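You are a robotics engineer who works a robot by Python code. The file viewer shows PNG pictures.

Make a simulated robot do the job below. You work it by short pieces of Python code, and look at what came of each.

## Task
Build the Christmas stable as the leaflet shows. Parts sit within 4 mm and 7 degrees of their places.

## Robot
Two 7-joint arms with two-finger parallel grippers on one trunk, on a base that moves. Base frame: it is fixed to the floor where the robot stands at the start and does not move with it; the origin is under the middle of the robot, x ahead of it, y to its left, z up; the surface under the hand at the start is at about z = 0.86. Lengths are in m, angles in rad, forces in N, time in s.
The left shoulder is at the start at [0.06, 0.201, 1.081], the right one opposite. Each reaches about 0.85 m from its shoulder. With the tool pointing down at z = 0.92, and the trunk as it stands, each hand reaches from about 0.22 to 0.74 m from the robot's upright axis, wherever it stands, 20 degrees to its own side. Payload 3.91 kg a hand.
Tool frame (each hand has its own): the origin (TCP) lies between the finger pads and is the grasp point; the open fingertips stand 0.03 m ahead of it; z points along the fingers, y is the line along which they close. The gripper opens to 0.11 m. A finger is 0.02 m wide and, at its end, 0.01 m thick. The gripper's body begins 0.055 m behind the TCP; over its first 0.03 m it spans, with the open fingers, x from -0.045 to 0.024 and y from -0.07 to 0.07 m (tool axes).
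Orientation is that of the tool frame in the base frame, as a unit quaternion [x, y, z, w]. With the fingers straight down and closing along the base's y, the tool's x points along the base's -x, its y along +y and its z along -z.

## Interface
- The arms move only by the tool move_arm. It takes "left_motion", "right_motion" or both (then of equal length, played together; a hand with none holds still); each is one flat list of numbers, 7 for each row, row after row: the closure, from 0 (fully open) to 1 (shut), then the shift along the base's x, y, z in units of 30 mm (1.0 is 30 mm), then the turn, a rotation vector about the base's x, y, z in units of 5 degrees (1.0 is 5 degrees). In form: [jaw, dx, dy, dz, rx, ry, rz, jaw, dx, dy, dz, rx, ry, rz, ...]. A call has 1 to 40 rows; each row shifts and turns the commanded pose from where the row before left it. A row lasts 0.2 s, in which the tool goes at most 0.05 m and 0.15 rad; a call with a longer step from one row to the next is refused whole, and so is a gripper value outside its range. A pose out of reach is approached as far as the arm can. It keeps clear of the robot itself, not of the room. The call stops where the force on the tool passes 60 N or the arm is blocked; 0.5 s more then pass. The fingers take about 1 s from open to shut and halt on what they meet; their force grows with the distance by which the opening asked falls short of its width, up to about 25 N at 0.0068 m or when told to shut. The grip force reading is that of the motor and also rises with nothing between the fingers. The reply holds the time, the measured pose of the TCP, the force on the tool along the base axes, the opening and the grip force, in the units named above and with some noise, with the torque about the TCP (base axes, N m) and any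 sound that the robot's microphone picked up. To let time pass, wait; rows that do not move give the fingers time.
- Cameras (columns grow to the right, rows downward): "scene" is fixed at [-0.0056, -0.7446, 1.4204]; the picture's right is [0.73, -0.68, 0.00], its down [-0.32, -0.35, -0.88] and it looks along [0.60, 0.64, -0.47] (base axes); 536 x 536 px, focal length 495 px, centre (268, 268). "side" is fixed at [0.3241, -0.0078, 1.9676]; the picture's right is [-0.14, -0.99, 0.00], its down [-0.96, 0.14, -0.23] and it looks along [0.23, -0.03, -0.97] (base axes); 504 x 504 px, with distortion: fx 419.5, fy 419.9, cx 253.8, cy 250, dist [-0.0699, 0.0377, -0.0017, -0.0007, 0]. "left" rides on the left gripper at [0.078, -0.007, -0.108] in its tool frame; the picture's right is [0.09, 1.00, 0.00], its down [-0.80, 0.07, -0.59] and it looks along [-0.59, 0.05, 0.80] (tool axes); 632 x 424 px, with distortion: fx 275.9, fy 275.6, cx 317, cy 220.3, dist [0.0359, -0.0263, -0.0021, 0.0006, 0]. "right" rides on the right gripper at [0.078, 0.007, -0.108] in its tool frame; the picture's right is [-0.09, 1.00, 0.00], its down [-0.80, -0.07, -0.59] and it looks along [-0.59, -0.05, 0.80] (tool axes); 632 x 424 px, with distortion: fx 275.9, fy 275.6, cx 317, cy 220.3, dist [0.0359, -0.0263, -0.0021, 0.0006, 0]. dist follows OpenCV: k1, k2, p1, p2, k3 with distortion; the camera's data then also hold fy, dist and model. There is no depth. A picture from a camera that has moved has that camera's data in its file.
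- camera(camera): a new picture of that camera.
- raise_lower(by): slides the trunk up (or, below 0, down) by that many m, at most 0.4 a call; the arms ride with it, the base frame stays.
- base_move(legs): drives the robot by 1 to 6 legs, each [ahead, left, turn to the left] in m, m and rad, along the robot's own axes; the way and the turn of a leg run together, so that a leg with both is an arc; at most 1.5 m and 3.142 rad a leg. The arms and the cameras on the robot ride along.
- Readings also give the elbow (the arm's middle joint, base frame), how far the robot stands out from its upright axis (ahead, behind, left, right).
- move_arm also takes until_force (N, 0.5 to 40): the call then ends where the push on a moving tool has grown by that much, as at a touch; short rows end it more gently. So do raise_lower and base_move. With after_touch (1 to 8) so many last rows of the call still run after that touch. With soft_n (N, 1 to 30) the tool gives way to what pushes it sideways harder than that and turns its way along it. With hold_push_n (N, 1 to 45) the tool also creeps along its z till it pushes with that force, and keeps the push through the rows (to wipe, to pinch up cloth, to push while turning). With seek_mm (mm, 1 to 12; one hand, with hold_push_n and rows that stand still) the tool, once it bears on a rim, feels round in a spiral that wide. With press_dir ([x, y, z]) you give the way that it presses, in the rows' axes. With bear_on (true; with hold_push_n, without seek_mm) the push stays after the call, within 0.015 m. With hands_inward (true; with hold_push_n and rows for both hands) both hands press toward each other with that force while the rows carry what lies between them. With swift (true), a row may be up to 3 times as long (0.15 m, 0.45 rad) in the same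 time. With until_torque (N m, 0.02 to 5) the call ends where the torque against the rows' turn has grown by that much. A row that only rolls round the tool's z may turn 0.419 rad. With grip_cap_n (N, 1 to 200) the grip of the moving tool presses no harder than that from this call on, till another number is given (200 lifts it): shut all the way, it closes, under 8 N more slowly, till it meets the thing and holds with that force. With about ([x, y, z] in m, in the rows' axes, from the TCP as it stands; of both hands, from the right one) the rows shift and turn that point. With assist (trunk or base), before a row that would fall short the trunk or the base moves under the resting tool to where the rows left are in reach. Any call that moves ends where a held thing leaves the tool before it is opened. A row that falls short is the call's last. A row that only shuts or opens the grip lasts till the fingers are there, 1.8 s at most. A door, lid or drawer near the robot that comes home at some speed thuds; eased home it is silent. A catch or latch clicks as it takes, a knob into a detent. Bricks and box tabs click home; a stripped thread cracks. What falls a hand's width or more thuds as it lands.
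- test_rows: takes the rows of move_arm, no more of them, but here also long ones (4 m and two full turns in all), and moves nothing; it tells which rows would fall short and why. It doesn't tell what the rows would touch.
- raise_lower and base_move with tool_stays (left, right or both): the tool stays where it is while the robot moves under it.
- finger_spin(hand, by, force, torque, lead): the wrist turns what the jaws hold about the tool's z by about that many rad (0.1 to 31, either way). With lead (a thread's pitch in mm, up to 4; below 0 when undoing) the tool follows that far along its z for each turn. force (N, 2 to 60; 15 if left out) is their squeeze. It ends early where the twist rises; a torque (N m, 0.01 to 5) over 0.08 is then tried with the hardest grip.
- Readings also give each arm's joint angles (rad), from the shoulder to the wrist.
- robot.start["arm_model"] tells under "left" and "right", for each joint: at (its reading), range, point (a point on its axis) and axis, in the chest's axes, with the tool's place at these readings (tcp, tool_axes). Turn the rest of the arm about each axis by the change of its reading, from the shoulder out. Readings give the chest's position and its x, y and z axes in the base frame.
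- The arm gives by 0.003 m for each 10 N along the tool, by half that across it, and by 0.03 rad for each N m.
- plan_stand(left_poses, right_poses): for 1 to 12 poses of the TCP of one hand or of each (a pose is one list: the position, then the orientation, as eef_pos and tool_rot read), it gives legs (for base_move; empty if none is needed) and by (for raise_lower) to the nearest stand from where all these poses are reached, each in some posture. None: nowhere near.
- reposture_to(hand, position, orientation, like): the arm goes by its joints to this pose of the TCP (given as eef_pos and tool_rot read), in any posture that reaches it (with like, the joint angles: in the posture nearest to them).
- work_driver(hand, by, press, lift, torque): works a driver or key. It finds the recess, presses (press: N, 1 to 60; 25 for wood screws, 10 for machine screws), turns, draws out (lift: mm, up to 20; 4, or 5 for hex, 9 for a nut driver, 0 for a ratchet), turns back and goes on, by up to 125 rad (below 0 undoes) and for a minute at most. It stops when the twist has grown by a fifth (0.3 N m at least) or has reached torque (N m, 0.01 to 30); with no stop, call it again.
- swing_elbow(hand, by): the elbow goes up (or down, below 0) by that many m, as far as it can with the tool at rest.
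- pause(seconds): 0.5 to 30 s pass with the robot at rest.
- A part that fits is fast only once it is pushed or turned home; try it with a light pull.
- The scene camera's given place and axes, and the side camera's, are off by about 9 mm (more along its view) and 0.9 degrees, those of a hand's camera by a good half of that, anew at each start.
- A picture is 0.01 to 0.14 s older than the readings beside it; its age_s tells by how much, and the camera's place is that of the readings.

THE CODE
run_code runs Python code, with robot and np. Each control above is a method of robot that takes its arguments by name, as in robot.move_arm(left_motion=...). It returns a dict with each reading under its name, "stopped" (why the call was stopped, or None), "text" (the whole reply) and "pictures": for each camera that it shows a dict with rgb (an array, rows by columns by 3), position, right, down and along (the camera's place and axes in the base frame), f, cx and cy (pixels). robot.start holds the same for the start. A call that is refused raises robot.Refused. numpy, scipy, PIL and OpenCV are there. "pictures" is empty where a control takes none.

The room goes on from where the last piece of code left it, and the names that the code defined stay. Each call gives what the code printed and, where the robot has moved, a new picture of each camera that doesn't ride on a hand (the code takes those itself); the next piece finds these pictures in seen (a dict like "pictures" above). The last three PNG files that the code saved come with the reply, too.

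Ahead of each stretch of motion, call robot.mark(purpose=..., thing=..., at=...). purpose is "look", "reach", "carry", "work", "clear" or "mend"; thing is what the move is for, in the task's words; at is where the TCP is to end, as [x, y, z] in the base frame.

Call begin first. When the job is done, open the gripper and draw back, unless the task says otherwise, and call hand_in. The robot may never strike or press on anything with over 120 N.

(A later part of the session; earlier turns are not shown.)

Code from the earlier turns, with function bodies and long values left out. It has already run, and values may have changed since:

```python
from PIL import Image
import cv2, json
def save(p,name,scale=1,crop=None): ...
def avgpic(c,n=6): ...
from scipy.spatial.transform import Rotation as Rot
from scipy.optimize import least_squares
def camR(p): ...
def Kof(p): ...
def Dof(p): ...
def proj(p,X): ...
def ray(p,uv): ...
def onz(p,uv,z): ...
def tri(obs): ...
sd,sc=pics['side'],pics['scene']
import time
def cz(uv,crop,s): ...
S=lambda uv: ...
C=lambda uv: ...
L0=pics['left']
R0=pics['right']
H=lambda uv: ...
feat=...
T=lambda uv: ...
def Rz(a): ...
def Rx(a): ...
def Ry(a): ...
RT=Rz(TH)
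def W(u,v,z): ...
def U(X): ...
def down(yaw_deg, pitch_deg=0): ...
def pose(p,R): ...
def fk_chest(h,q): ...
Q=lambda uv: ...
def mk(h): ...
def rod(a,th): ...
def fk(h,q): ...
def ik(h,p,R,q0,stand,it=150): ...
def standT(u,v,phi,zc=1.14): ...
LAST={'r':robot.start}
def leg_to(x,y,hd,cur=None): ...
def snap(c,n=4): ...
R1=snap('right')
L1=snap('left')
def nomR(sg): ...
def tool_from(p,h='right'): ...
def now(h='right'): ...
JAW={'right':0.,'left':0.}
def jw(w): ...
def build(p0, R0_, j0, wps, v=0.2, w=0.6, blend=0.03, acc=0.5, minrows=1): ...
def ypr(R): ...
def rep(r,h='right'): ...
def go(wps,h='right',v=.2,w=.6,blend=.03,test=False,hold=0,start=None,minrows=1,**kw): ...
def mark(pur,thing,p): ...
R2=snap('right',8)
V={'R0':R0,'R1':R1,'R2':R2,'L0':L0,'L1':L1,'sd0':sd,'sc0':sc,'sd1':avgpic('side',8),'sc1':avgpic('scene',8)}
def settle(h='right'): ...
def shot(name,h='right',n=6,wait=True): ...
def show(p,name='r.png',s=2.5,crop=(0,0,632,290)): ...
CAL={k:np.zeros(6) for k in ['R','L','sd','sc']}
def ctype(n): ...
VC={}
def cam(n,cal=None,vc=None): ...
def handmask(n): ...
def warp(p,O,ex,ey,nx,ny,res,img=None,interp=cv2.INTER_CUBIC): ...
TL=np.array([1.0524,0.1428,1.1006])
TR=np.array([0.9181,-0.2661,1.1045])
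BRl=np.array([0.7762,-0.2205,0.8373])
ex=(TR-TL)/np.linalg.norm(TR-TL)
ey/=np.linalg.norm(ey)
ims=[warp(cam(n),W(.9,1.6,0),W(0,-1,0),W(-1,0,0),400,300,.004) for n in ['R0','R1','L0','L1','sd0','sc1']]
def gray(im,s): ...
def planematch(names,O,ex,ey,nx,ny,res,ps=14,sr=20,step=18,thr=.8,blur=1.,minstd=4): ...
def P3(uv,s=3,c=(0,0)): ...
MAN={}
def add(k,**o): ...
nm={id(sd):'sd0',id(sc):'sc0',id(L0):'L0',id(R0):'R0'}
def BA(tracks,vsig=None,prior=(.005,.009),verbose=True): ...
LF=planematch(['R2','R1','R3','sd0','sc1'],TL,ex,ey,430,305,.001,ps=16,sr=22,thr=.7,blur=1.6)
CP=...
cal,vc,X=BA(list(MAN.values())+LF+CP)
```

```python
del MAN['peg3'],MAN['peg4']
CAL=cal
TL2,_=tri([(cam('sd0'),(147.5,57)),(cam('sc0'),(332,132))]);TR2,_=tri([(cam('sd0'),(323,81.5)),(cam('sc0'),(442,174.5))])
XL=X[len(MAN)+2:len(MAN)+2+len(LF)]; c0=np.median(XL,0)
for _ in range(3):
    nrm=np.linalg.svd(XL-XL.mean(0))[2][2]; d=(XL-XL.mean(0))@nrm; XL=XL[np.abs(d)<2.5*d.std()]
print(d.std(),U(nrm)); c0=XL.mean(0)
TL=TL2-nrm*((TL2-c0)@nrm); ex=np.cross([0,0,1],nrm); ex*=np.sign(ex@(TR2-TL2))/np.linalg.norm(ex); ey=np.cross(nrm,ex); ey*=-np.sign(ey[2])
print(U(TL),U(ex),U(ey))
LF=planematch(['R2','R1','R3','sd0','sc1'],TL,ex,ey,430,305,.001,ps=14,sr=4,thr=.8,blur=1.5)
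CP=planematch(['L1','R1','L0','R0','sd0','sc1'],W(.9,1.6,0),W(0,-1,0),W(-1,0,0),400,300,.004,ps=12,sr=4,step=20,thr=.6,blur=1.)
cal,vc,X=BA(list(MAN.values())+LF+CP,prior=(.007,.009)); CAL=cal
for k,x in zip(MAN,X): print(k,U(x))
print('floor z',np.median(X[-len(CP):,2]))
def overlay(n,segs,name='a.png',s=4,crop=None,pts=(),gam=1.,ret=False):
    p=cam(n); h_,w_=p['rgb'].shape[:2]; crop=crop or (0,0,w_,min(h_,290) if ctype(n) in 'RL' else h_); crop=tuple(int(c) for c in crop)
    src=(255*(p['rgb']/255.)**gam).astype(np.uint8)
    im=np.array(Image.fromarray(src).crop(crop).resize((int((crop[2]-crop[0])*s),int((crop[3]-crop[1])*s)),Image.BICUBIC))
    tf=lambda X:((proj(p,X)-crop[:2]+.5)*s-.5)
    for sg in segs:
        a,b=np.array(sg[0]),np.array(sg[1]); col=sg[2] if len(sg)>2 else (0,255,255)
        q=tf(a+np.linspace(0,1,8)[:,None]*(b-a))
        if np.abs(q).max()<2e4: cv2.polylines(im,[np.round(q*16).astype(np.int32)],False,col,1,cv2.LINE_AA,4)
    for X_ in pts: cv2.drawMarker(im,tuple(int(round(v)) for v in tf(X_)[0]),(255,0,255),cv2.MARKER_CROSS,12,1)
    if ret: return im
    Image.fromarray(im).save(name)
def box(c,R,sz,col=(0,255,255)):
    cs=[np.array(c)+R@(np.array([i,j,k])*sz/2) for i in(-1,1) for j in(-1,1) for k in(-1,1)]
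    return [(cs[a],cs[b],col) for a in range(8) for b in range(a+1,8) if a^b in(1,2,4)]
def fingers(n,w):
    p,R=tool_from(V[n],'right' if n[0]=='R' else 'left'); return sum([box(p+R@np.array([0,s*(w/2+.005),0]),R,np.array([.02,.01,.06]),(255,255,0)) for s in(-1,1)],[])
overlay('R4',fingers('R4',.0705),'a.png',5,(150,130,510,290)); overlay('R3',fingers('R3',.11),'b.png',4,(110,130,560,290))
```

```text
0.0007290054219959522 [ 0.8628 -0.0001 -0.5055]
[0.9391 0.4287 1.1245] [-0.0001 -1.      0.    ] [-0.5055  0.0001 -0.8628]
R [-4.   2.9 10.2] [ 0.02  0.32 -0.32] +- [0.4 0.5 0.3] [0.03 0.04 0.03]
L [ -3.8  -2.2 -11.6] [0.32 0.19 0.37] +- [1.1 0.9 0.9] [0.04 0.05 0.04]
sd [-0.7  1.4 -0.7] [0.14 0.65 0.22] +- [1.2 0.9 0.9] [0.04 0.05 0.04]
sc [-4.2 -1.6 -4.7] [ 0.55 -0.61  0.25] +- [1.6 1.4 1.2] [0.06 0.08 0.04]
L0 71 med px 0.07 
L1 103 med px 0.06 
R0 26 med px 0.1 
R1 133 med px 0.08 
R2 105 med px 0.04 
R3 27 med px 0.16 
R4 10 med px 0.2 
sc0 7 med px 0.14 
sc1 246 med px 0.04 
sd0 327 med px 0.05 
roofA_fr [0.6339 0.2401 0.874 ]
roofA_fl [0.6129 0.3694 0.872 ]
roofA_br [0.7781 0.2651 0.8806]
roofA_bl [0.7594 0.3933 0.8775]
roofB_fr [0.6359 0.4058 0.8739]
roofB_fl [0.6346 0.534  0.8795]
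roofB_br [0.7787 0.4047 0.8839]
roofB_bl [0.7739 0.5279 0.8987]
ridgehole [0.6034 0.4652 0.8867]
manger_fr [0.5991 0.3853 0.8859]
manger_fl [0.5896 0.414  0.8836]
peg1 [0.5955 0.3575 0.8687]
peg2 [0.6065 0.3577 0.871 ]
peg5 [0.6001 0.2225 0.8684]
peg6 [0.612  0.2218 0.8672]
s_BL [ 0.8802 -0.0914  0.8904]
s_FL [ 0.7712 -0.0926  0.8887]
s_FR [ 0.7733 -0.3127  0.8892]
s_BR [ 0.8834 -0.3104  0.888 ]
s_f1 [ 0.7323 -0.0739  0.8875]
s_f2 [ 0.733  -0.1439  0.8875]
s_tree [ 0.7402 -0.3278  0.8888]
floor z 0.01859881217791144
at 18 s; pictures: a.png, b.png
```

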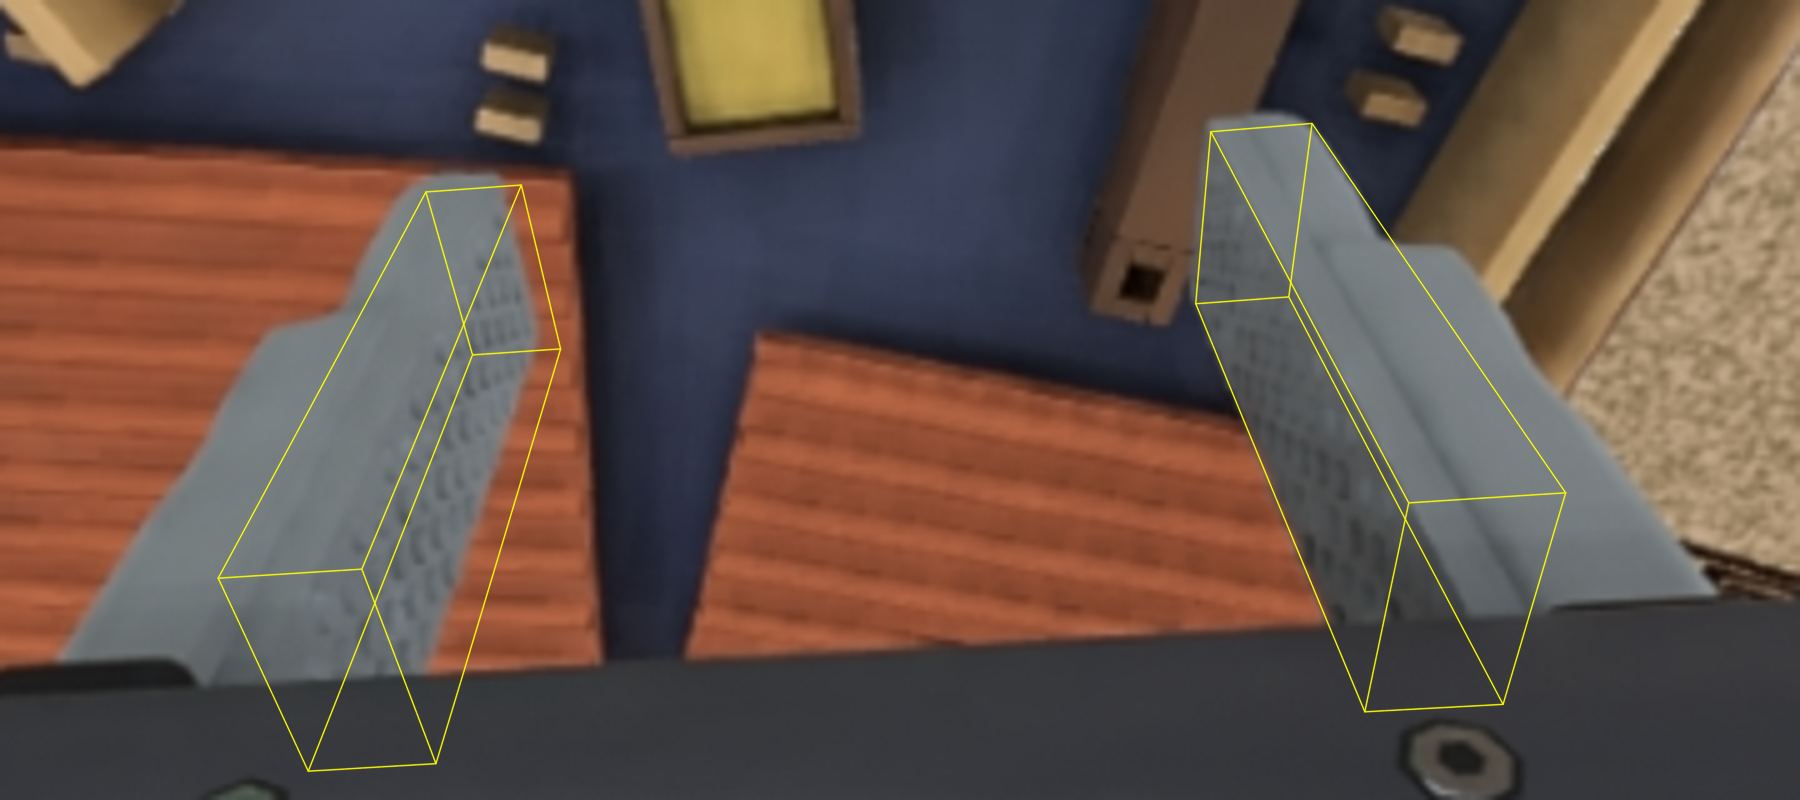

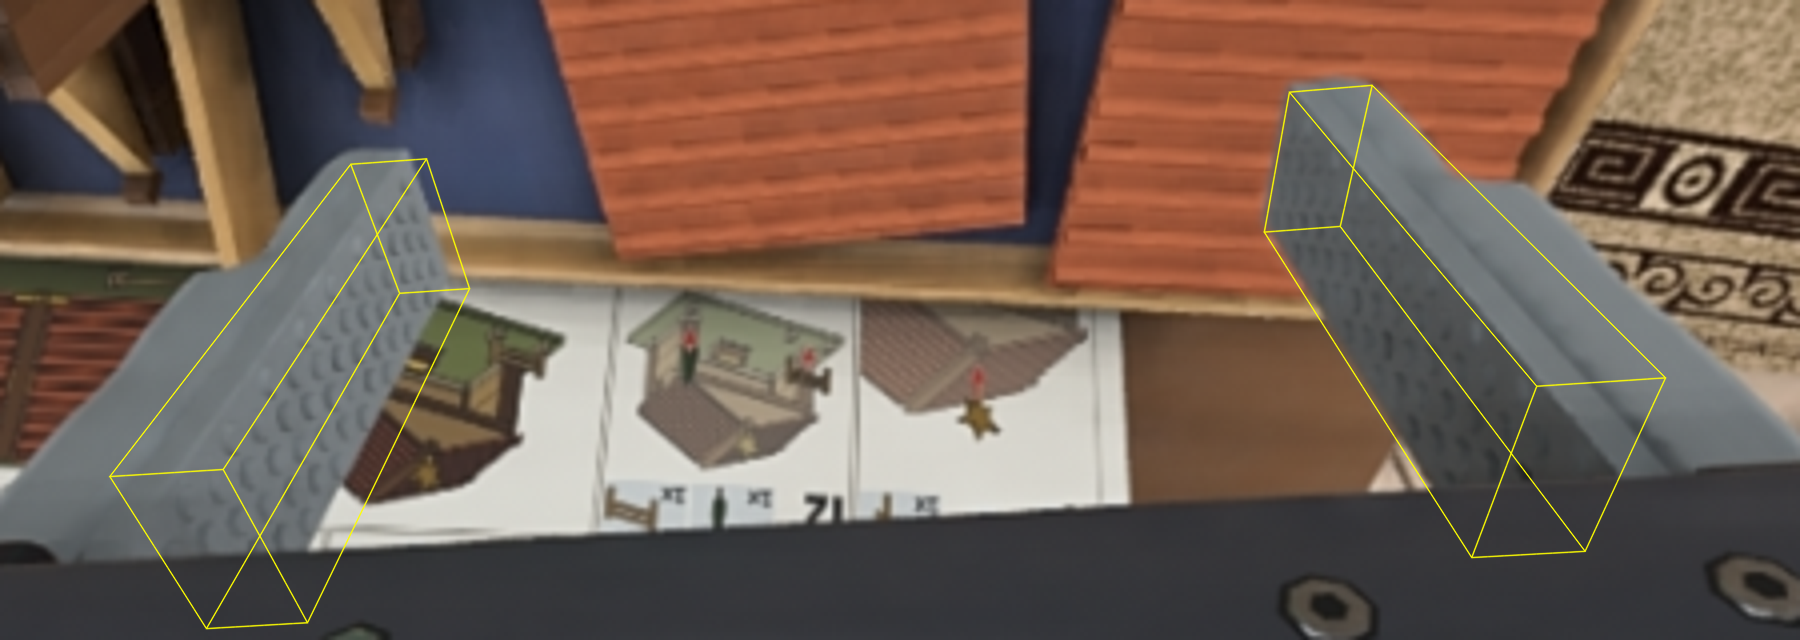

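```python
from scipy.ndimage import map_coordinates, gaussian_filter
_IM={}
def fimg(n):
    if n not in _IM or _IM[n][0] is not V[n]['rgb']:
        f=np.sqrt(V[n]['rgb'].astype(float)+4)*12; _IM[n]=(V[n]['rgb'],[gaussian_filter(f[...,k],.5) for k in range(3)])
    return _IM[n][1]
def samp(n,uv): return np.stack([map_coordinates(c,[uv[...,1],uv[...,0]],order=1,mode='nearest') for c in fimg(n)],-1)
def findedge(n,p,a,b,sr=3,dens=3.,trim=.12,ming=2.5):
    qa,qb=proj(p,[a,b]); Lp=np.linalg.norm(qb-qa)
    if not 2<Lp<1500: return []
    ts=np.linspace(trim,1-trim,int(np.clip(Lp/dens,2,25))); Xs=a+ts[:,None]*(b-a); q=proj(p,Xs); d=proj(p,Xs+1e-3*(b-a))-q; d/=np.linalg.norm(d,axis=1)[:,None]; nn=np.c_[-d[:,1],d[:,0]]
    off=np.arange(-sr-.5,sr+.51,.25); out=[]; H_,W_=p['rgb'].shape[:2]
    for t,qq,n_,d_ in zip(ts,q,nn,d):
        if not(2<qq[0]<W_-3 and 2<qq[1]<H_-3): continue
        pr=np.mean([samp(n,qq+off[:,None]*n_+k*d_) for k in(-.8,0,.8)],0); g=np.linalg.norm(pr[4:]-pr[:-4],axis=1); o=off[2:-2]
        pk=[i for i in range(1,len(g)-1) if g[i]>=g[i-1] and g[i]>g[i+1] and g[i]>ming]
        if not pk: continue
        i=max(pk,key=lambda i:g[i]*np.exp(-.5*(o[i]/(sr*.9))**2)); di=.5*(g[i-1]-g[i+1])/(g[i-1]-2*g[i]+g[i+1]-1e-9)
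        out.append((t,qq+(o[i]+.25*di)*n_,n_,g[i]))
    return out
def fit(model,x0,views,sig,srs=(4,2.5,1.5,1.2),camf=None,quiet=False):
    # model(x,view) -> list of segments; sig: prior sigmas
    x0=np.array(x0,float);x=x0.copy();sig=np.array(sig,float); cs={n:(camf or cam)(n) for n in views}
    for sr in srs:
        ob=[]
        for n in views:
            for i,sg in enumerate(model(x,n)):
                e=findedge(n,cs[n],np.array(sg[0]),np.array(sg[1]),sr)
                if e: ob.append((n,i,np.array([k[0] for k in e]),np.array([k[1] for k in e]),np.array([k[2] for k in e]),np.array([min(1,k[3]/10) for k in e])))
        def res(z):
            ms={n:model(x0+z*sig,n) for n in views}; rr=[]
            for n,i,t,q,nn,wt in ob:
                a,b=np.array(ms[n][i][0]),np.array(ms[n][i][1]); e=((proj(cs[n],a+t[:,None]*(b-a))-q)*nn).sum(1)/.3
                c=max(1,sr/1.2); rr.append(wt*np.sign(e)*c*np.sqrt(np.log1p((e/c)**2)))
            return np.concatenate(rr+[z])
        s=least_squares(res,(x-x0)/sig); x=x0+s.x*sig
    sdv=np.sqrt(np.diag(np.linalg.inv(s.jac.T@s.jac)))*sig
    if not quiet: print('fit',x.round(4),'+-',sdv.round(4),'n',len(s.fun)-len(x),'rms',round(float(np.sqrt(np.mean(s.fun[:-len(x)]**2))*.3),2))
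    return x
def rect(u,v,z,yaw,a,b,col=(0,255,255)):
    R=RT@Rz(np.radians(yaw)); c=W(u,v,z); P=[c+R@np.array([i*a/2,j*b/2,0]) for i,j in[(-1,-1),(1,-1),(1,1),(-1,1)]]
    return [(P[i],P[(i+1)%4],col) for i in range(4)]
for uv in [(814,281),(947,260),(967,470),(852,483)]: print(U(onz(cam('R4'),P3(uv),.884)))
mm=lambda x,n:rect(*x)
xm=fit(mm,[.572,.393,.884,18,.046,.03],['R4','R3','R1'],[.005,.005,.005,5,.004,.004])
def tiles(lst,name='a.png',cols=3):
    h_=max(i.shape[0] for i in lst);w_=max(i.shape[1] for i in lst); lst=[np.pad(i,((0,h_-i.shape[0]),(0,w_-i.shape[1]),(0,0))) for i in lst]
    while len(lst)%cols: lst.append(np.zeros_like(lst[0]))
    Image.fromarray(np.vstack([np.hstack(lst[i:i+cols]) for i in range(0,len(lst),cols)])).save(name)
def zoom(n,X,segs=(),half=45,size=600,pts=(),gam=1.):
    q=proj(cam(n),X)[0]; hx,hy=(half,half) if np.isscalar(half) else half
    return overlay(n,segs,s=size/(2*hx),crop=(round(q[0])-hx,round(q[1])-hy,round(q[0])+hx,round(q[1])+hy),ret=True,pts=pts,gam=gam)
tiles([zoom(n,W(*xm[:3]),mm(xm,n),h) for n,h in [('R4',55),('R3',45),('R1',30)]])
```

```text
[0.5531 0.3692 0.884 ]
[0.542  0.3978 0.884 ]
[0.5896 0.414  0.884 ]
[0.6    0.3852 0.884 ]
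fit [ 0.5736  0.393   0.8762 19.0848  0.047   0.03  ] +- [0.0001 0.     0.0003 0.1948 0.0001 0.0001] n 101 rms 0.23
at 18 s; pictures: a.png
```

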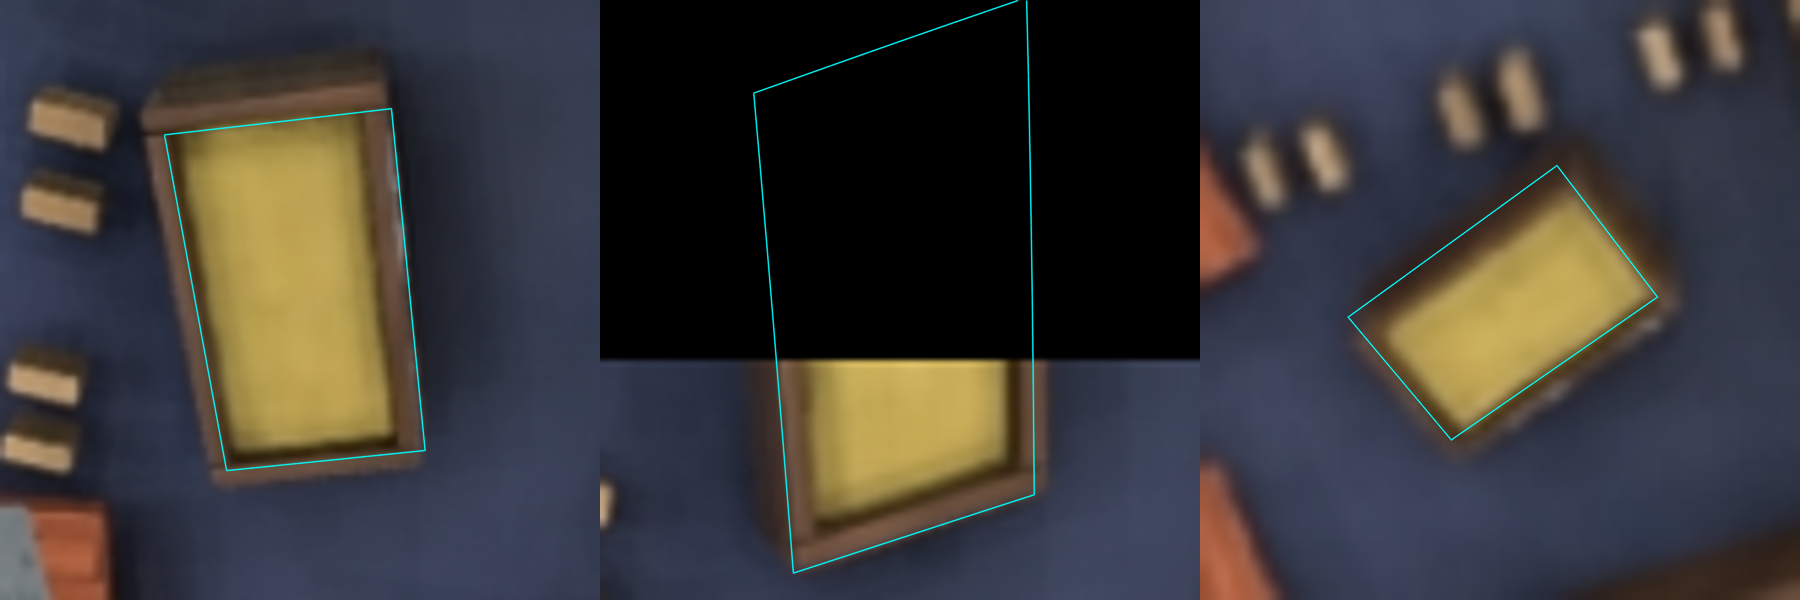

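```python
for n in ['R3','R4']: p,R=tool_from(V[n]); print(U(p),ypr(R))
def last_pic(n): V[n]=avgpic('right',6); V[n]['jaw_w']=LAST['r']['right_gripper_width']
r=go([(W(.571,.3915,.93),down(20.5),jw(.046))],v=.12,hold=2)
p,R=now(); last_pic('R5')
show('R5','a.png',3)
tiles([zoom('R5',W(.571,.3915,.884),rect(.571,.3915,.884,20.5,.05,.031)+fingers('R5',.046),90,1000)],'b.png',1)
```

```text
[0.6414 0.3269 1.0692] [ 8.0987  5.976  -0.177 ]
[0.5711 0.4088 0.9877] [17.687  -0.0957  0.096 ]
t 19.9 uvz [0.572  0.3917 0.9323] ypr [20.89  0.29 -0.07] F [ 0.3 -0.  -0.1] T [-0.    0.01  0.02] w 0.0462 g 0.0 q [ 0.58  0.83  0.53  1.48 -0.89  1.03  1.29] stop None right joints allow a turn about the tool's z of: [2.967, -4.363]
at 20 s; pictures: scene, side, a.png, b.png
```

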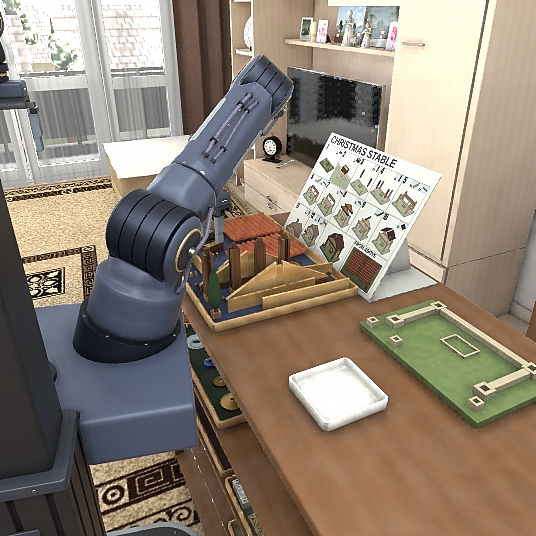

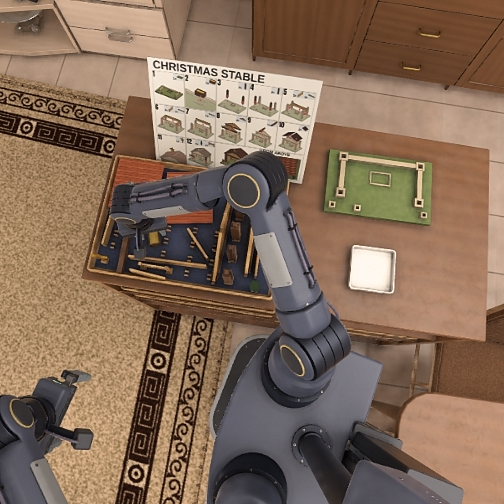

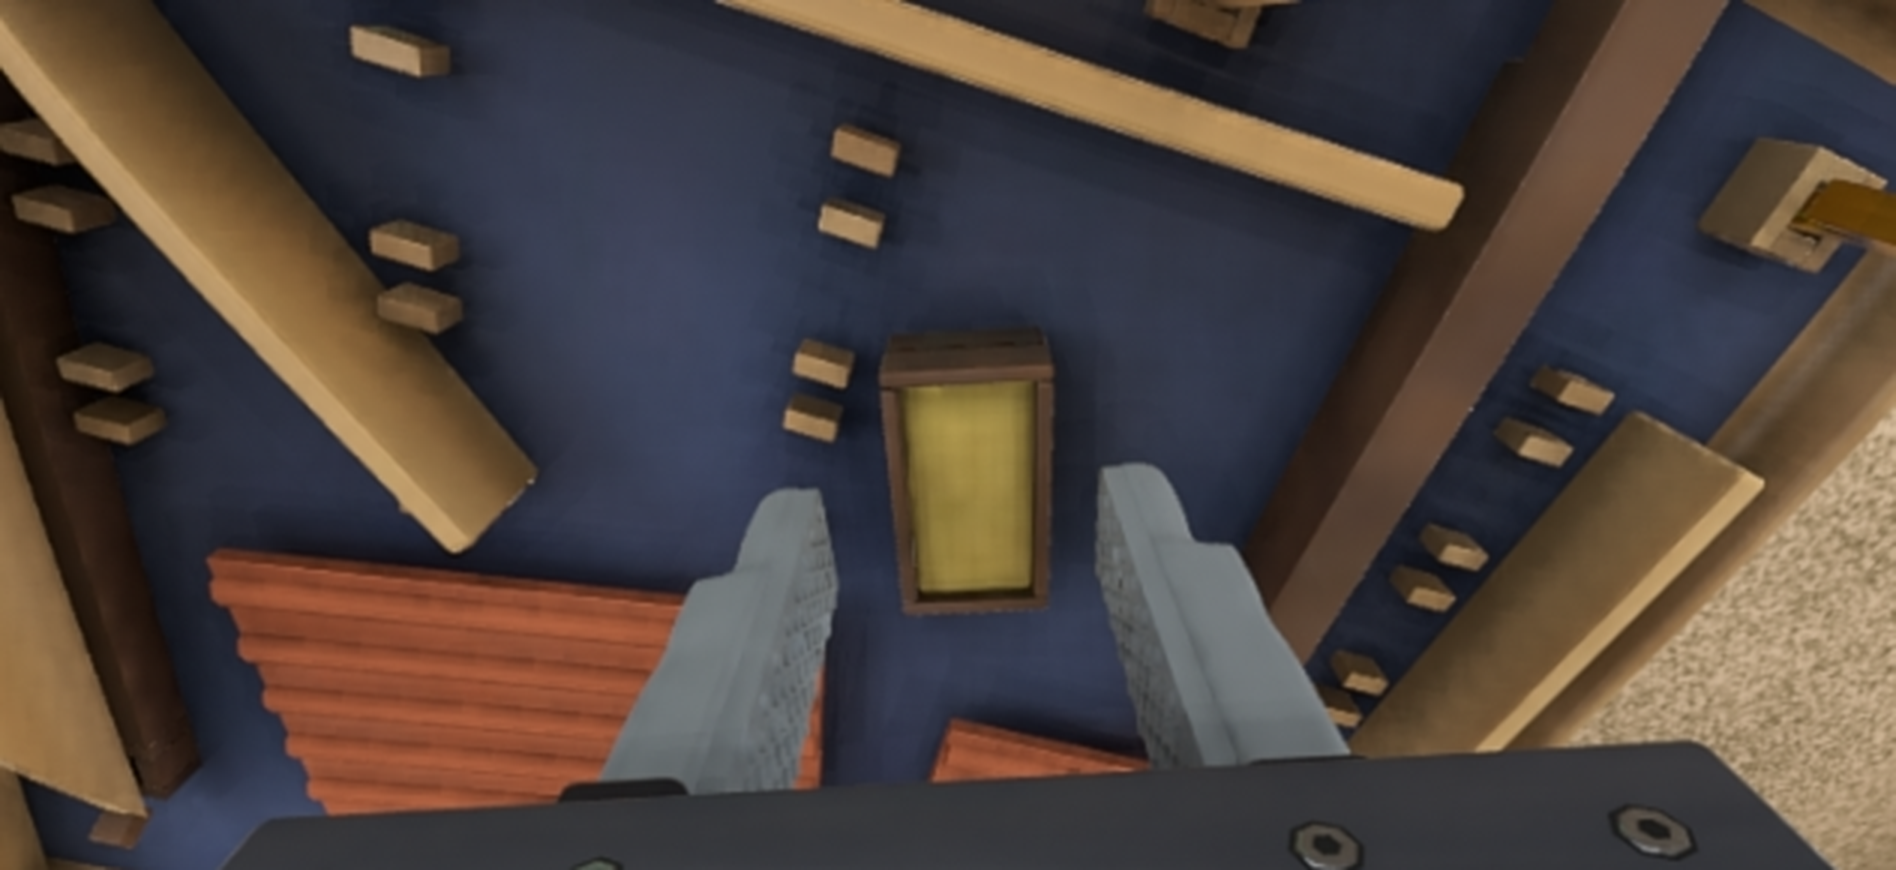

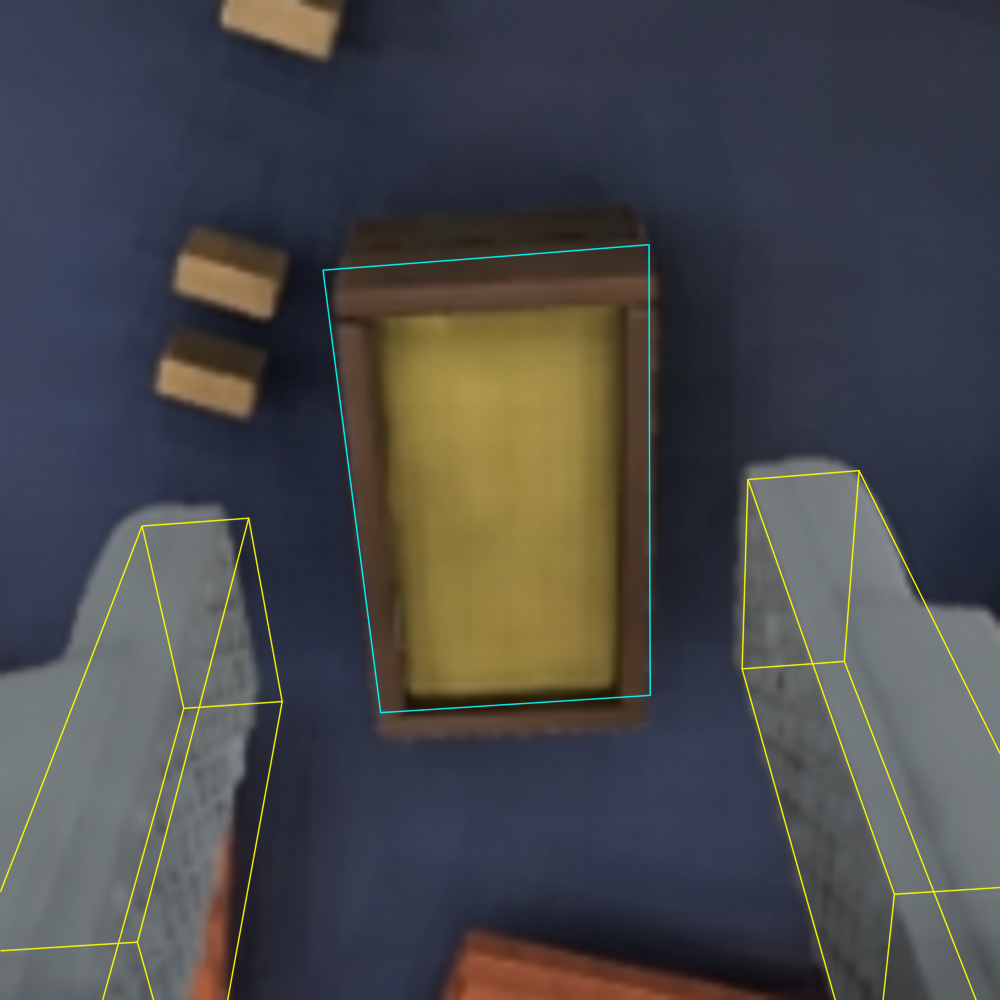

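```python
def ortho(n,u0,u1,v0,v1,z,res=.0004,grid=.01):
    nx,ny=int((v1-v0)/res),int((u1-u0)/res); im=warp(cam(n),W(u1,v1,z),W(0,-1,0),W(-1,0,0),nx,ny,res).copy()
    if grid:
        for u in np.arange(np.ceil(u0/grid),u1/grid)*grid:
            for v in np.arange(np.ceil(v0/grid),v1/grid)*grid:
                cv2.circle(im,(int(round((v1-v)/res)),int(round((u1-u)/res))),1,(0,255,255),-1)
        for u in np.arange(np.ceil(u0/grid/2),u1/grid/2)*grid*2: cv2.putText(im,'%.2f'%u,(2,int((u1-u)/res)+4),0,.4,(255,255,255),1)
        for v in np.arange(np.ceil(v0/grid/2),v1/grid/2)*grid*2: cv2.putText(im,'%.2f'%v,(int((v1-v)/res)-14,12),0,.4,(255,255,255),1)
    return im
tiles([ortho(n,.44,.65,.19,.56,.87) for n in ['R1','R3','R4','R5']],'a.png',2)
```

```text
at 20 s; pictures: a.png
```

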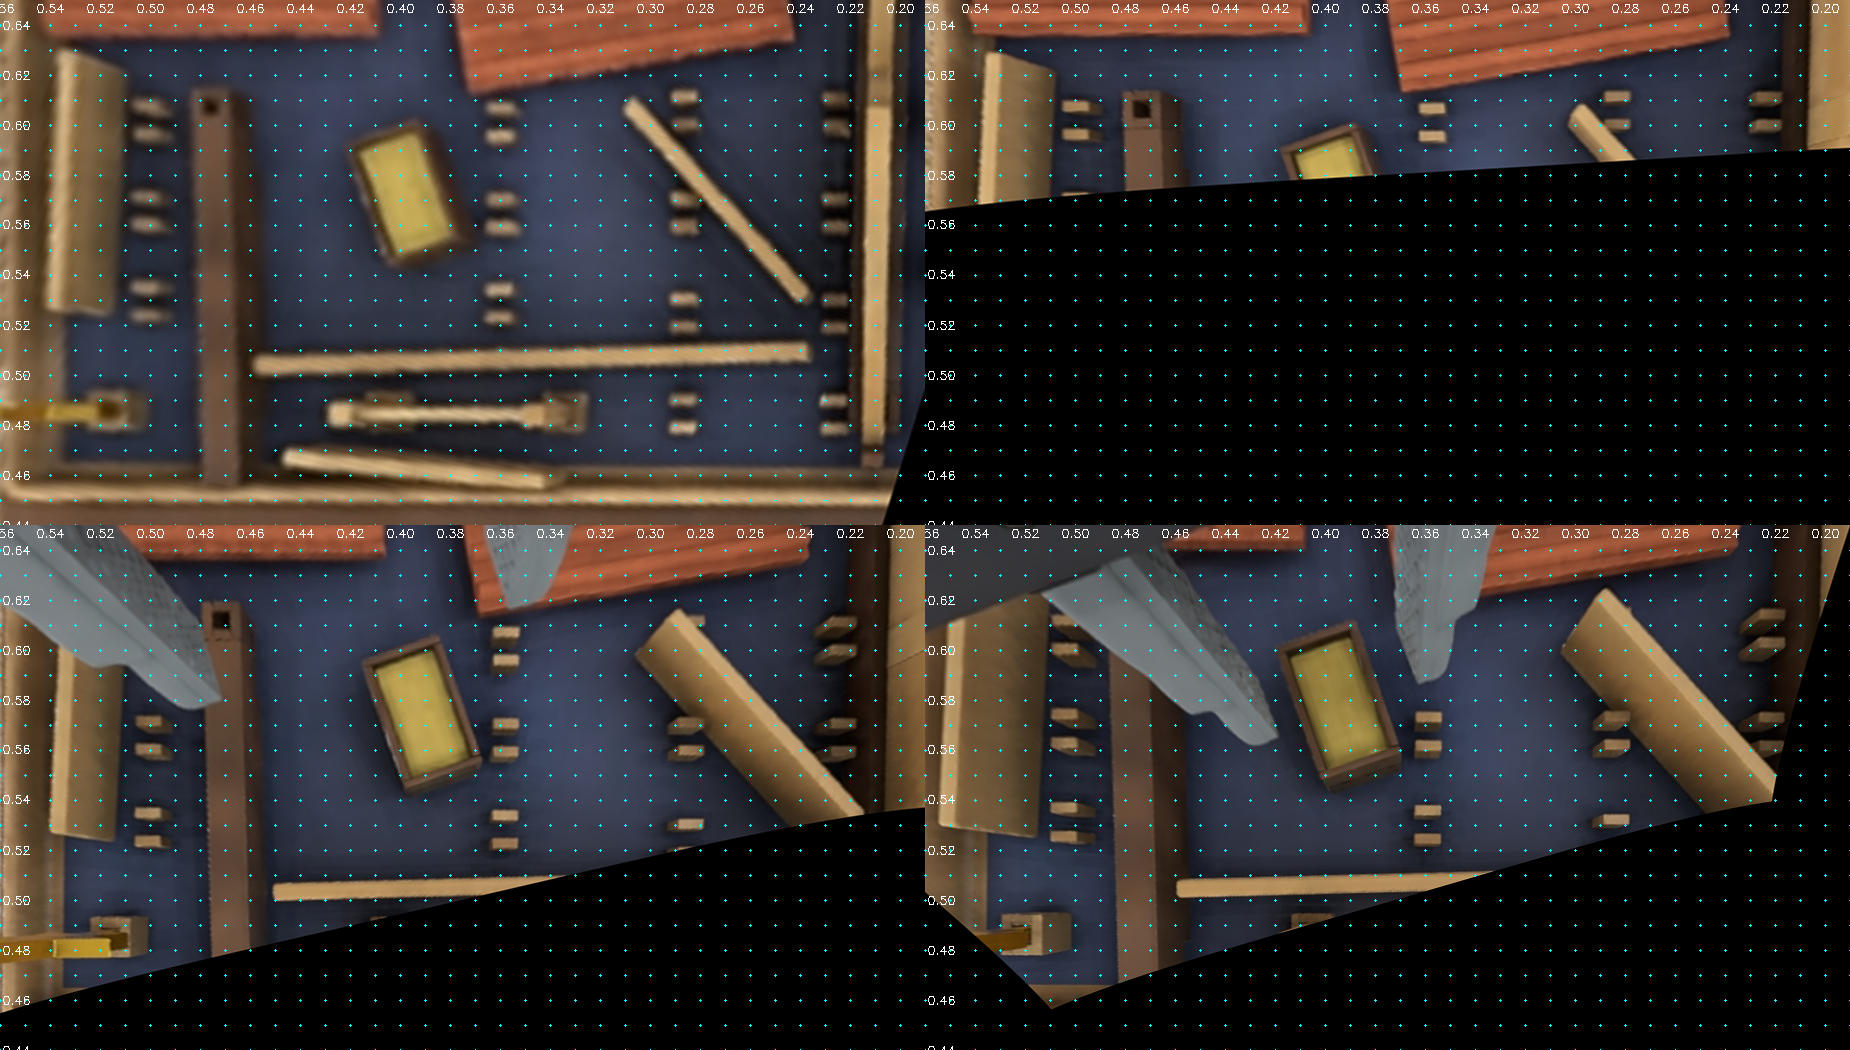

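```python
_CO=np.array([[i,j,k] for i in(-1,1) for j in(-1,1) for k in(-1,1)],float)
_ED=[(a,b) for a in range(8) for b in range(a+1,8) if a^b in(1,2,4)]
def bvis(c,R,sz,cp,mode='sil'):
    l=R.T@(cp-c); out=[]
    for a,b in _ED:
        ax=[k for k in range(3) if _CO[a,k]==_CO[b,k]]; f=[_CO[a,k]*l[k]>sz[k]/2 for k in ax]
        if (mode=='sil' and sum(f)==1) or (mode=='all' and sum(f)>0): out.append((a,b))
    return out
def bsegs(c,R,sz,ed,col=(0,255,255)):
    P=c+(_CO*np.array(sz)/2)@R.T; return [(P[a],P[b],col) for a,b in ed]
def vcam(n,d):
    # correction d of the tool pose (table axes), about the TCP
    q=cam(n,vc={}); tp=tool_from(V[n],'right' if n[0]=='R' else 'left')[0]; Rd=Rot.from_rotvec(RT@d[3:]).as_matrix()
    q['position']=tp+RT@d[:3]+Rd@(q['position']-tp); q['right'],q['down'],q['along']=(Rd@camR(q)).T; return q
def setvc(n,d):
    q=vcam(n,d); VC[n]=np.r_[q['position']-cam(n,vc={})['position'],RT@d[3:]]
def fitv(model,x0,sig,views,vs=(.0012,.003),srs=(3,2,1.3),quiet=False,d0=None,keep=False):
    # like fit, with a free pose correction for each view
    x0=np.array(x0,float);m=len(x0); z=np.zeros(m+6*len(views)); S_=np.r_[sig,np.tile([vs[0]]*3+[vs[1]]*3,len(views))]; Z0=np.r_[x0,np.zeros(6*len(views))]
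    if d0:
        for i,n in enumerate(views):
            if n in d0: z[m+6*i:m+6*i+6]=d0[n]/S_[m+6*i:m+6*i+6]
    def un(z):
        y=Z0+z*S_; return y[:m],{n:y[m+6*i:m+6*i+6] for i,n in enumerate(views)}
    for sr in srs:
        x,ds=un(z); ob={}
        for n in views:
            c=vcam(n,ds[n]); hm=handmask(n) if 'mask' not in V[n] else V[n]['mask']; L_=[]
            for i,sg in enumerate(model(x,n)):
                for k in findedge(n,c,np.array(sg[0]),np.array(sg[1]),sr,trim=.2):
                    if hm[int(k[1][1]),int(k[1][0])]: L_.append(np.r_[i,k[0],k[1],k[2],min(1,k[3]/10)])
            ob[n]=np.array(L_).reshape(-1,7)
        def res(z):
            x,ds=un(z); rr=[]
            for n in views:
                o=ob[n]
                if not len(o): continue
                ms=np.array([sg[:2] for sg in model(x,n)])[o[:,0].astype(int)]; X_=ms[:,0]+o[:,1:2]*(ms[:,1]-ms[:,0])
                e=((proj(vcam(n,ds[n]),X_)-o[:,2:4])*o[:,4:6]).sum(1)/.3; c=max(1,sr/1.2); rr.append(o[:,6]*np.sign(e)*c*np.sqrt(np.log1p((e/c)**2)))
            return np.concatenate(rr+[z])
        s=least_squares(res,z,max_nfev=15); z=s.x
    x,ds=un(z); sdv=np.sqrt(np.diag(np.linalg.inv(s.jac.T@s.jac)))*S_
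    if not quiet:
        print('fit',x.round(4),'\n +-',sdv[:m].round(4),'rms',round(float(np.sqrt(np.mean(s.fun[:-len(z)]**2))*.3),2))
        for i,n in enumerate(views): print(' ',n,len(ob[n]),(ds[n][:3]*1e3).round(1),np.degrees(ds[n][3:]).round(2),'+-',(sdv[m+6*i:m+6*i+3]*1e3).round(1))
    if keep:
        for n in views: setvc(n,ds[n])
    return x,ds
def pegs(x):
    u0,p1,p2,g,v1,v2,v3,v4,zt,a,b,h,yaw=x; R=RT@Rz(np.radians(yaw)); out=[]
    for ci,v in enumerate([v1,v2,v3,v4]):
        for ri,du in enumerate([-2*p1,-p1,0,p1] if ci<2 else [-p2,0,p2]):
            for s in(-1,1): out.append(((ci,ri,s),W(u0,.36,zt-h/2)+R@np.array([du+s*g,v-.36,0]),R,np.array([a,b,h])))
    return out
xp0=np.array([.565,.0405,.0365,.0056,.224,.286,.3585,.501,.87,.004,.01,.01,0])
skip={'R1':lambda k:k[0]==0 or k[:2]in[(1,3),(1,2)],'R3':lambda k:k[0]==1 or k[1]<2,'R4':lambda k:k[:2]in[(1,3),(3,2),(0,1),(0,0)],'R5':lambda k:k[:2]in[(1,3),(2,2),(3,2),(0,1),(0,0)]}
vis={n:[(i,bvis(c,R,sz,cam(n)['position'])) for i,(k,c,R,sz) in enumerate(pegs(xp0)) if not skip[n](k)] for n in skip}
def pegm(x,n):
    P=pegs(x); return sum([bsegs(*P[i][1:],ed) for i,ed in vis[n]],[])
for n in ['R4','R5']: V[n]['mask']=np.full((424,632),255,np.uint8); V[n]['mask'][245:]=0
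t0=time.time()
xp,ds=fitv(pegm,xp0,[.003,.001,.001,.0005,.003,.003,.003,.003,.003,.0005,.0005,.002,.5],['R1','R3','R4','R5'],d0={'R5':np.array([-.002,0,0,0,0,0])},keep=True,vs=(.0015,.004))
print(time.time()-t0)
tiles([overlay(n,pegm(xp,n),s=3,crop=(0,0,632,200),ret=True) for n in ['R4','R5']],'a.png',1)
```

```text
fit [ 0.5657  0.04    0.0365  0.0055  0.2256  0.2857  0.3588  0.5006  0.8731  0.004   0.0098  0.0099 -0.1944] 
 +- [0.0008 0.0002 0.0002 0.     0.0009 0.0007 0.0007 0.0011 0.0014 0.     0.0001 0.0001 0.1116] rms 0.24
  R1 133 [ 0.1 -0.3  0.5] [-0.11 -0.09  0.06] +- [1.1 1.1 1.2]
  R3 78 [ 0.2 -0.1 -0.3] [ 0.42 -0.01 -0.15] +- [0.9 0.8 0.8]
  R4 273 [0.3 0.4 0.7] [ 0.19 -0.17  0.03] +- [0.8 0.8 0.8]
  R5 304 [-0.8 -0.3 -1.7] [0.06 0.02 0.08] +- [0.8 0.7 0.9]
15.932925701141357
at 20 s; pictures: a.png
```

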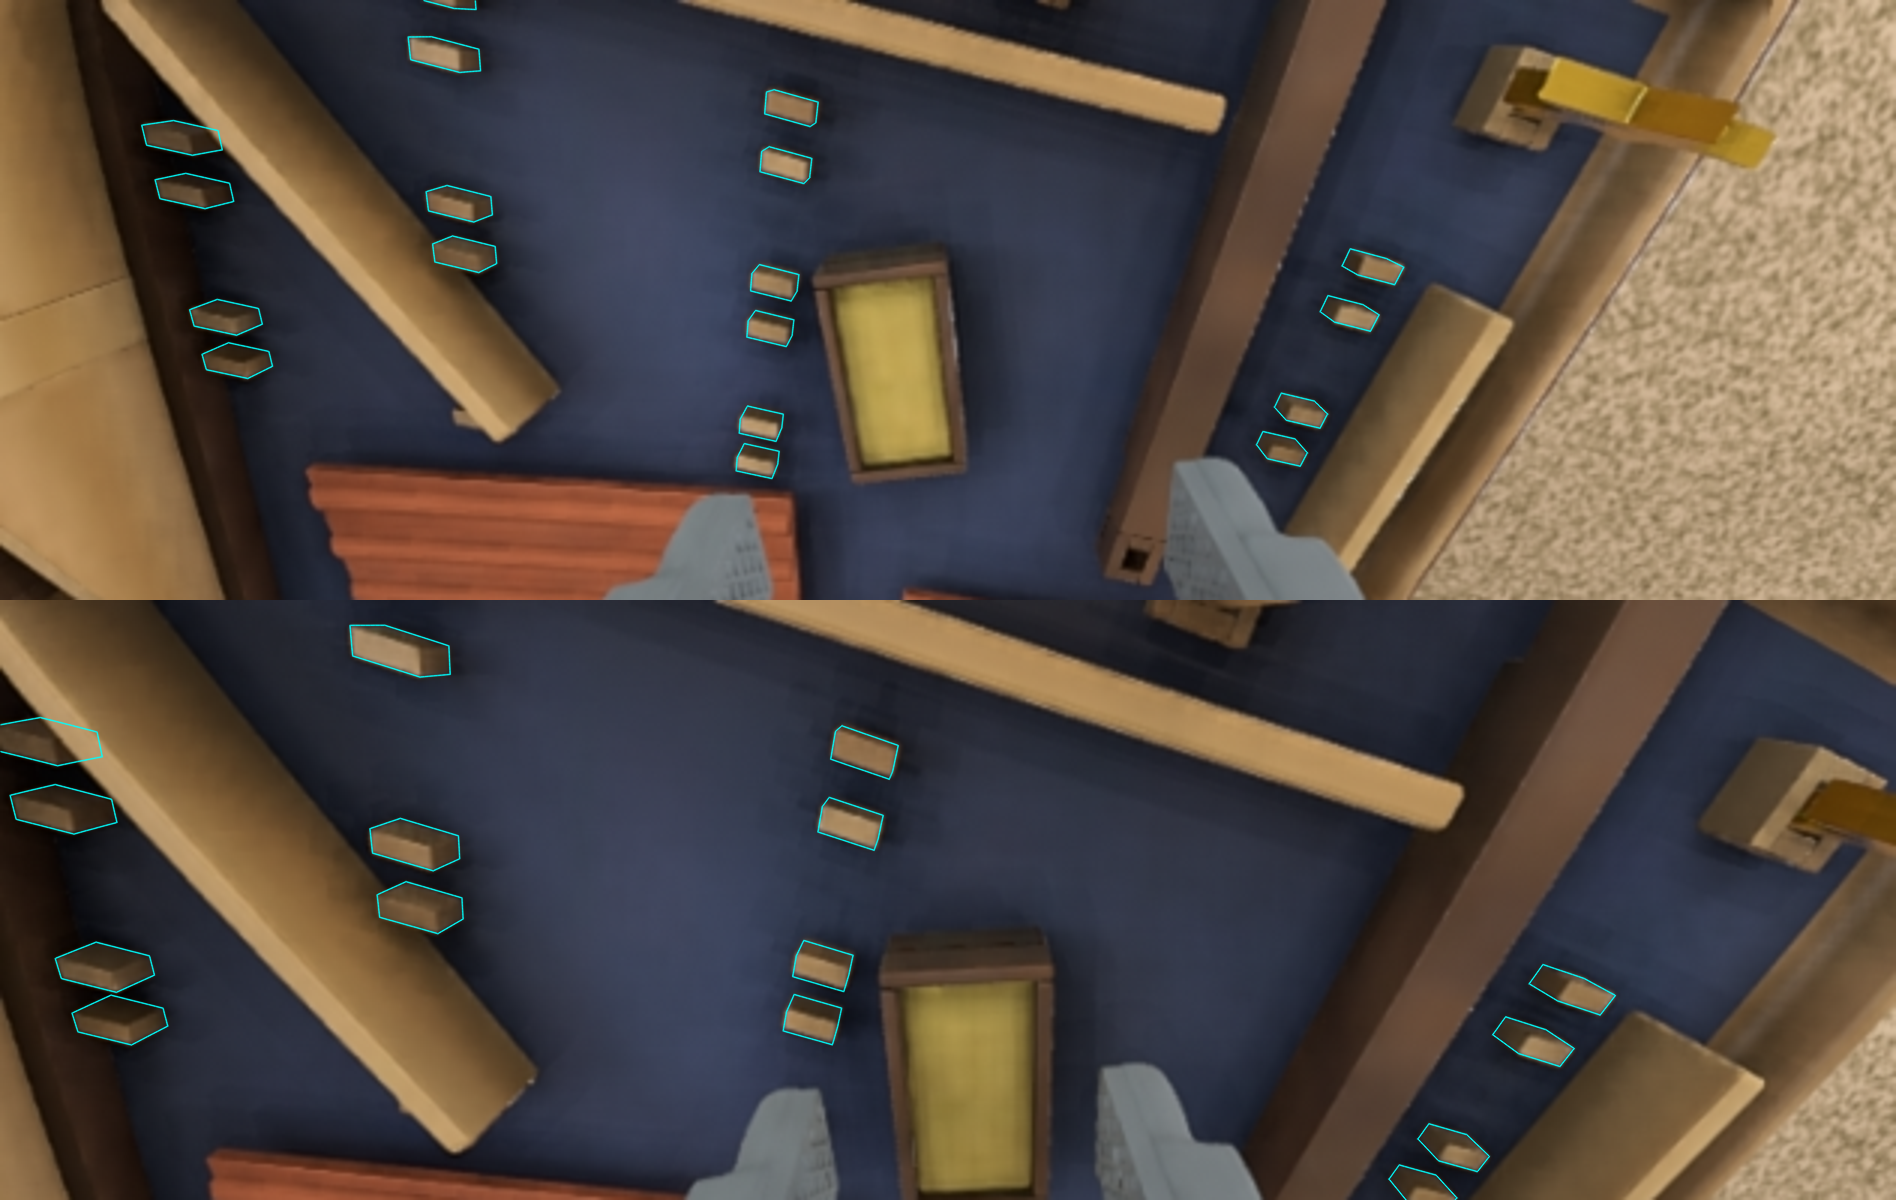

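```python
def tpose(n):
    p,R=tool_from(V[n],'right' if n[0]=='R' else 'left'); c0=cam(n,vc={}); c1=cam(n); Rd=camR(c1)@camR(c0).T
    return c1['position']+Rd@(p-c0['position']),Rd@R
for a,b in zip([(814,281),(947,260),(967,470),(852,483)],[(881,378),(1054,370),(1048,611),(903,616)]):
    print(U(onz(cam('R4'),P3(a),.887)),U(onz(cam('R5'),P3(b),.887)),U(tri([(cam('R4'),P3(a)),(cam('R5'),P3(b))])[0]))
print(U(tpose('R5')[0]),ypr(tpose('R5')[1]))
tiles([zoom('R5',W(.572,.392,.887),rect(.572,.3925,.887,19,.049,.03)+rect(.572,.3925,.863,19,.049,.03),60,800),zoom('R4',W(.572,.392,.887),rect(.572,.3925,.887,19,.049,.03)+rect(.572,.3925,.863,19,.049,.03),60,800)],'b.png',2)
```

```text
[0.5532 0.3701 0.887 ] [0.5531 0.37   0.887 ] [0.5534 0.37   0.886 ]
[0.5422 0.3984 0.887 ] [0.5435 0.3982 0.887 ] [0.5423 0.3981 0.8891]
[0.5892 0.4145 0.887 ] [0.5902 0.4145 0.887 ] [0.5885 0.414  0.8893]
[0.5995 0.3859 0.887 ] [0.5999 0.3858 0.887 ] [0.5993 0.3858 0.8877]
[0.5713 0.3915 0.9306] [20.9745  0.2876 -0.0024]
at 20 s; pictures: b.png
```

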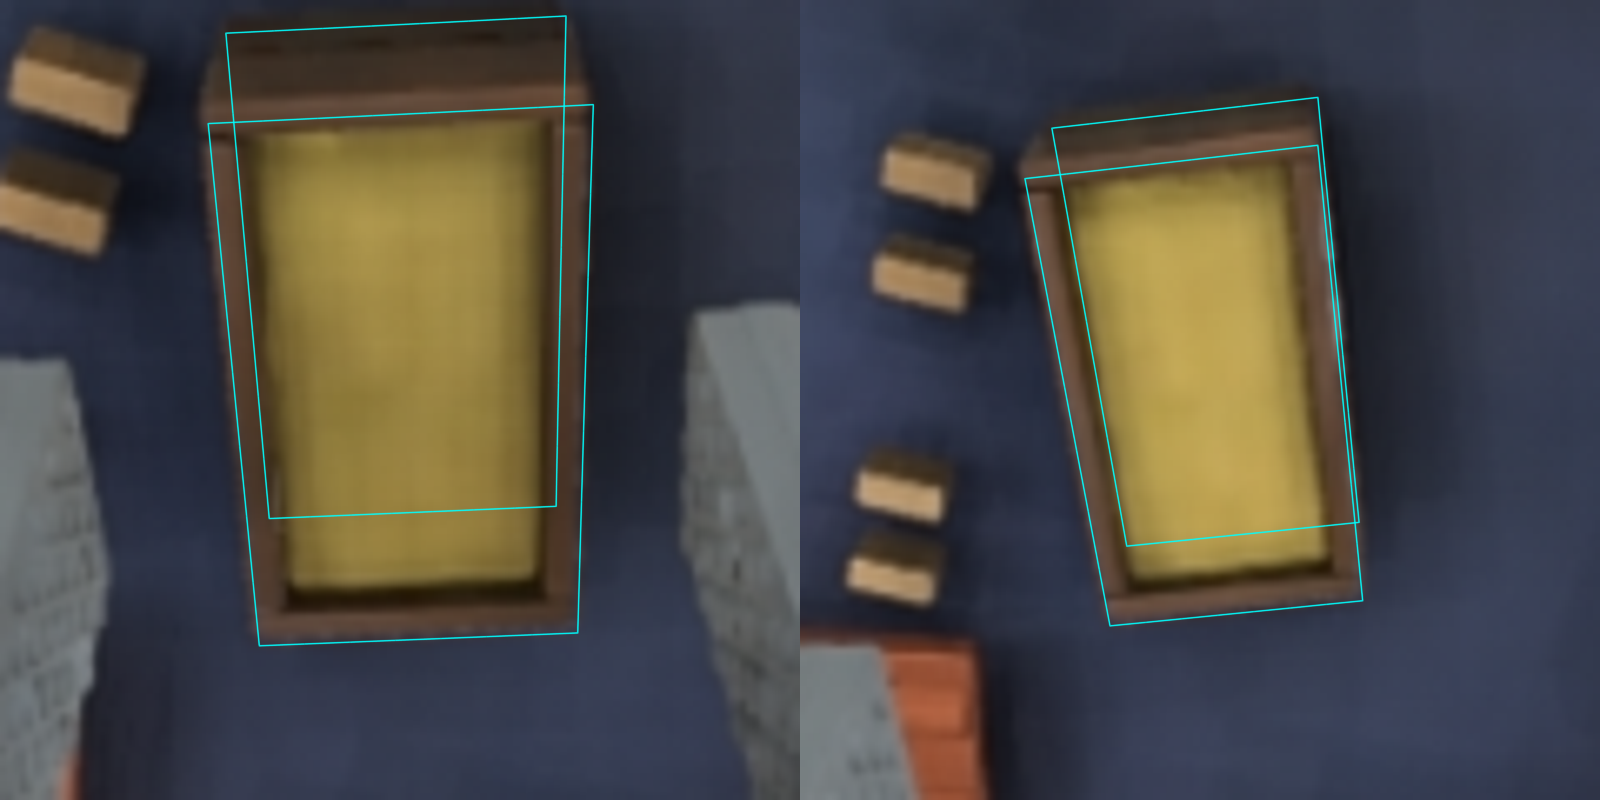

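```python
r=go([(W(.571,.3928,.906),down(19),None)],v=.06,start=tpose('R5'))
def grip(w,h='right',**kw):
    JAW[h]=jw(w); r=robot.move_arm(**{h+'_motion':[JAW[h],0,0,0,0,0,0]},**kw); rep(r,h); return r
r=grip(.02)
last_pic('R6')
assert .025<r['right_gripper_width']<.034 and not r['stopped']
mark('carry','manger',W(.835,-.2,.915))
r=go([(W(.573,.39,1.065),None,None),(W(.66,.03,1.065),None,None),(W(.77,-.17,1.04),down(25),None)],v=.25,blend=.06,hold=2)
last_pic('R7'); show('R6','a.png',3); show('R7','b.png',3)
```

```text
t 21.2 uvz [0.5715 0.3923 0.908 ] ypr [18.68 -0.12  0.42] F [-0.2  0.4  0. ] T [ 0.01 -0.02  0.01] w 0.0462 g 0.0 q [ 0.58  0.87  0.5   1.47 -0.9   0.98  1.33] stop None right joints allow a turn about the tool's z of: [2.967, -4.363]
t 22.2 uvz [0.5705 0.3929 0.9073] ypr [18.84  0.07  0.2 ] F [ 0.8 -0.2  0.1] T [-0.   -0.02 -0.02] w 0.0291 g 22.1 q [ 0.58  0.87  0.5   1.47 -0.9   0.98  1.33] stop None right joints allow a turn about the tool's z of: [2.967, -4.363]
t 26.9 uvz [ 0.7696 -0.1715  1.0388] ypr [24.68 -0.08 -0.03] F [ 0.5  0.5 -0.6] T [-0.04 -0.01 -0.03] w 0.0291 g 21.6 q [ 1.73  0.23  0.06  1.57  0.03  1.   -0.76] stop None right joints allow a turn about the tool's z of: [4.538, -2.443]
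at 27 s; pictures: scene, side, a.png, b.png
```

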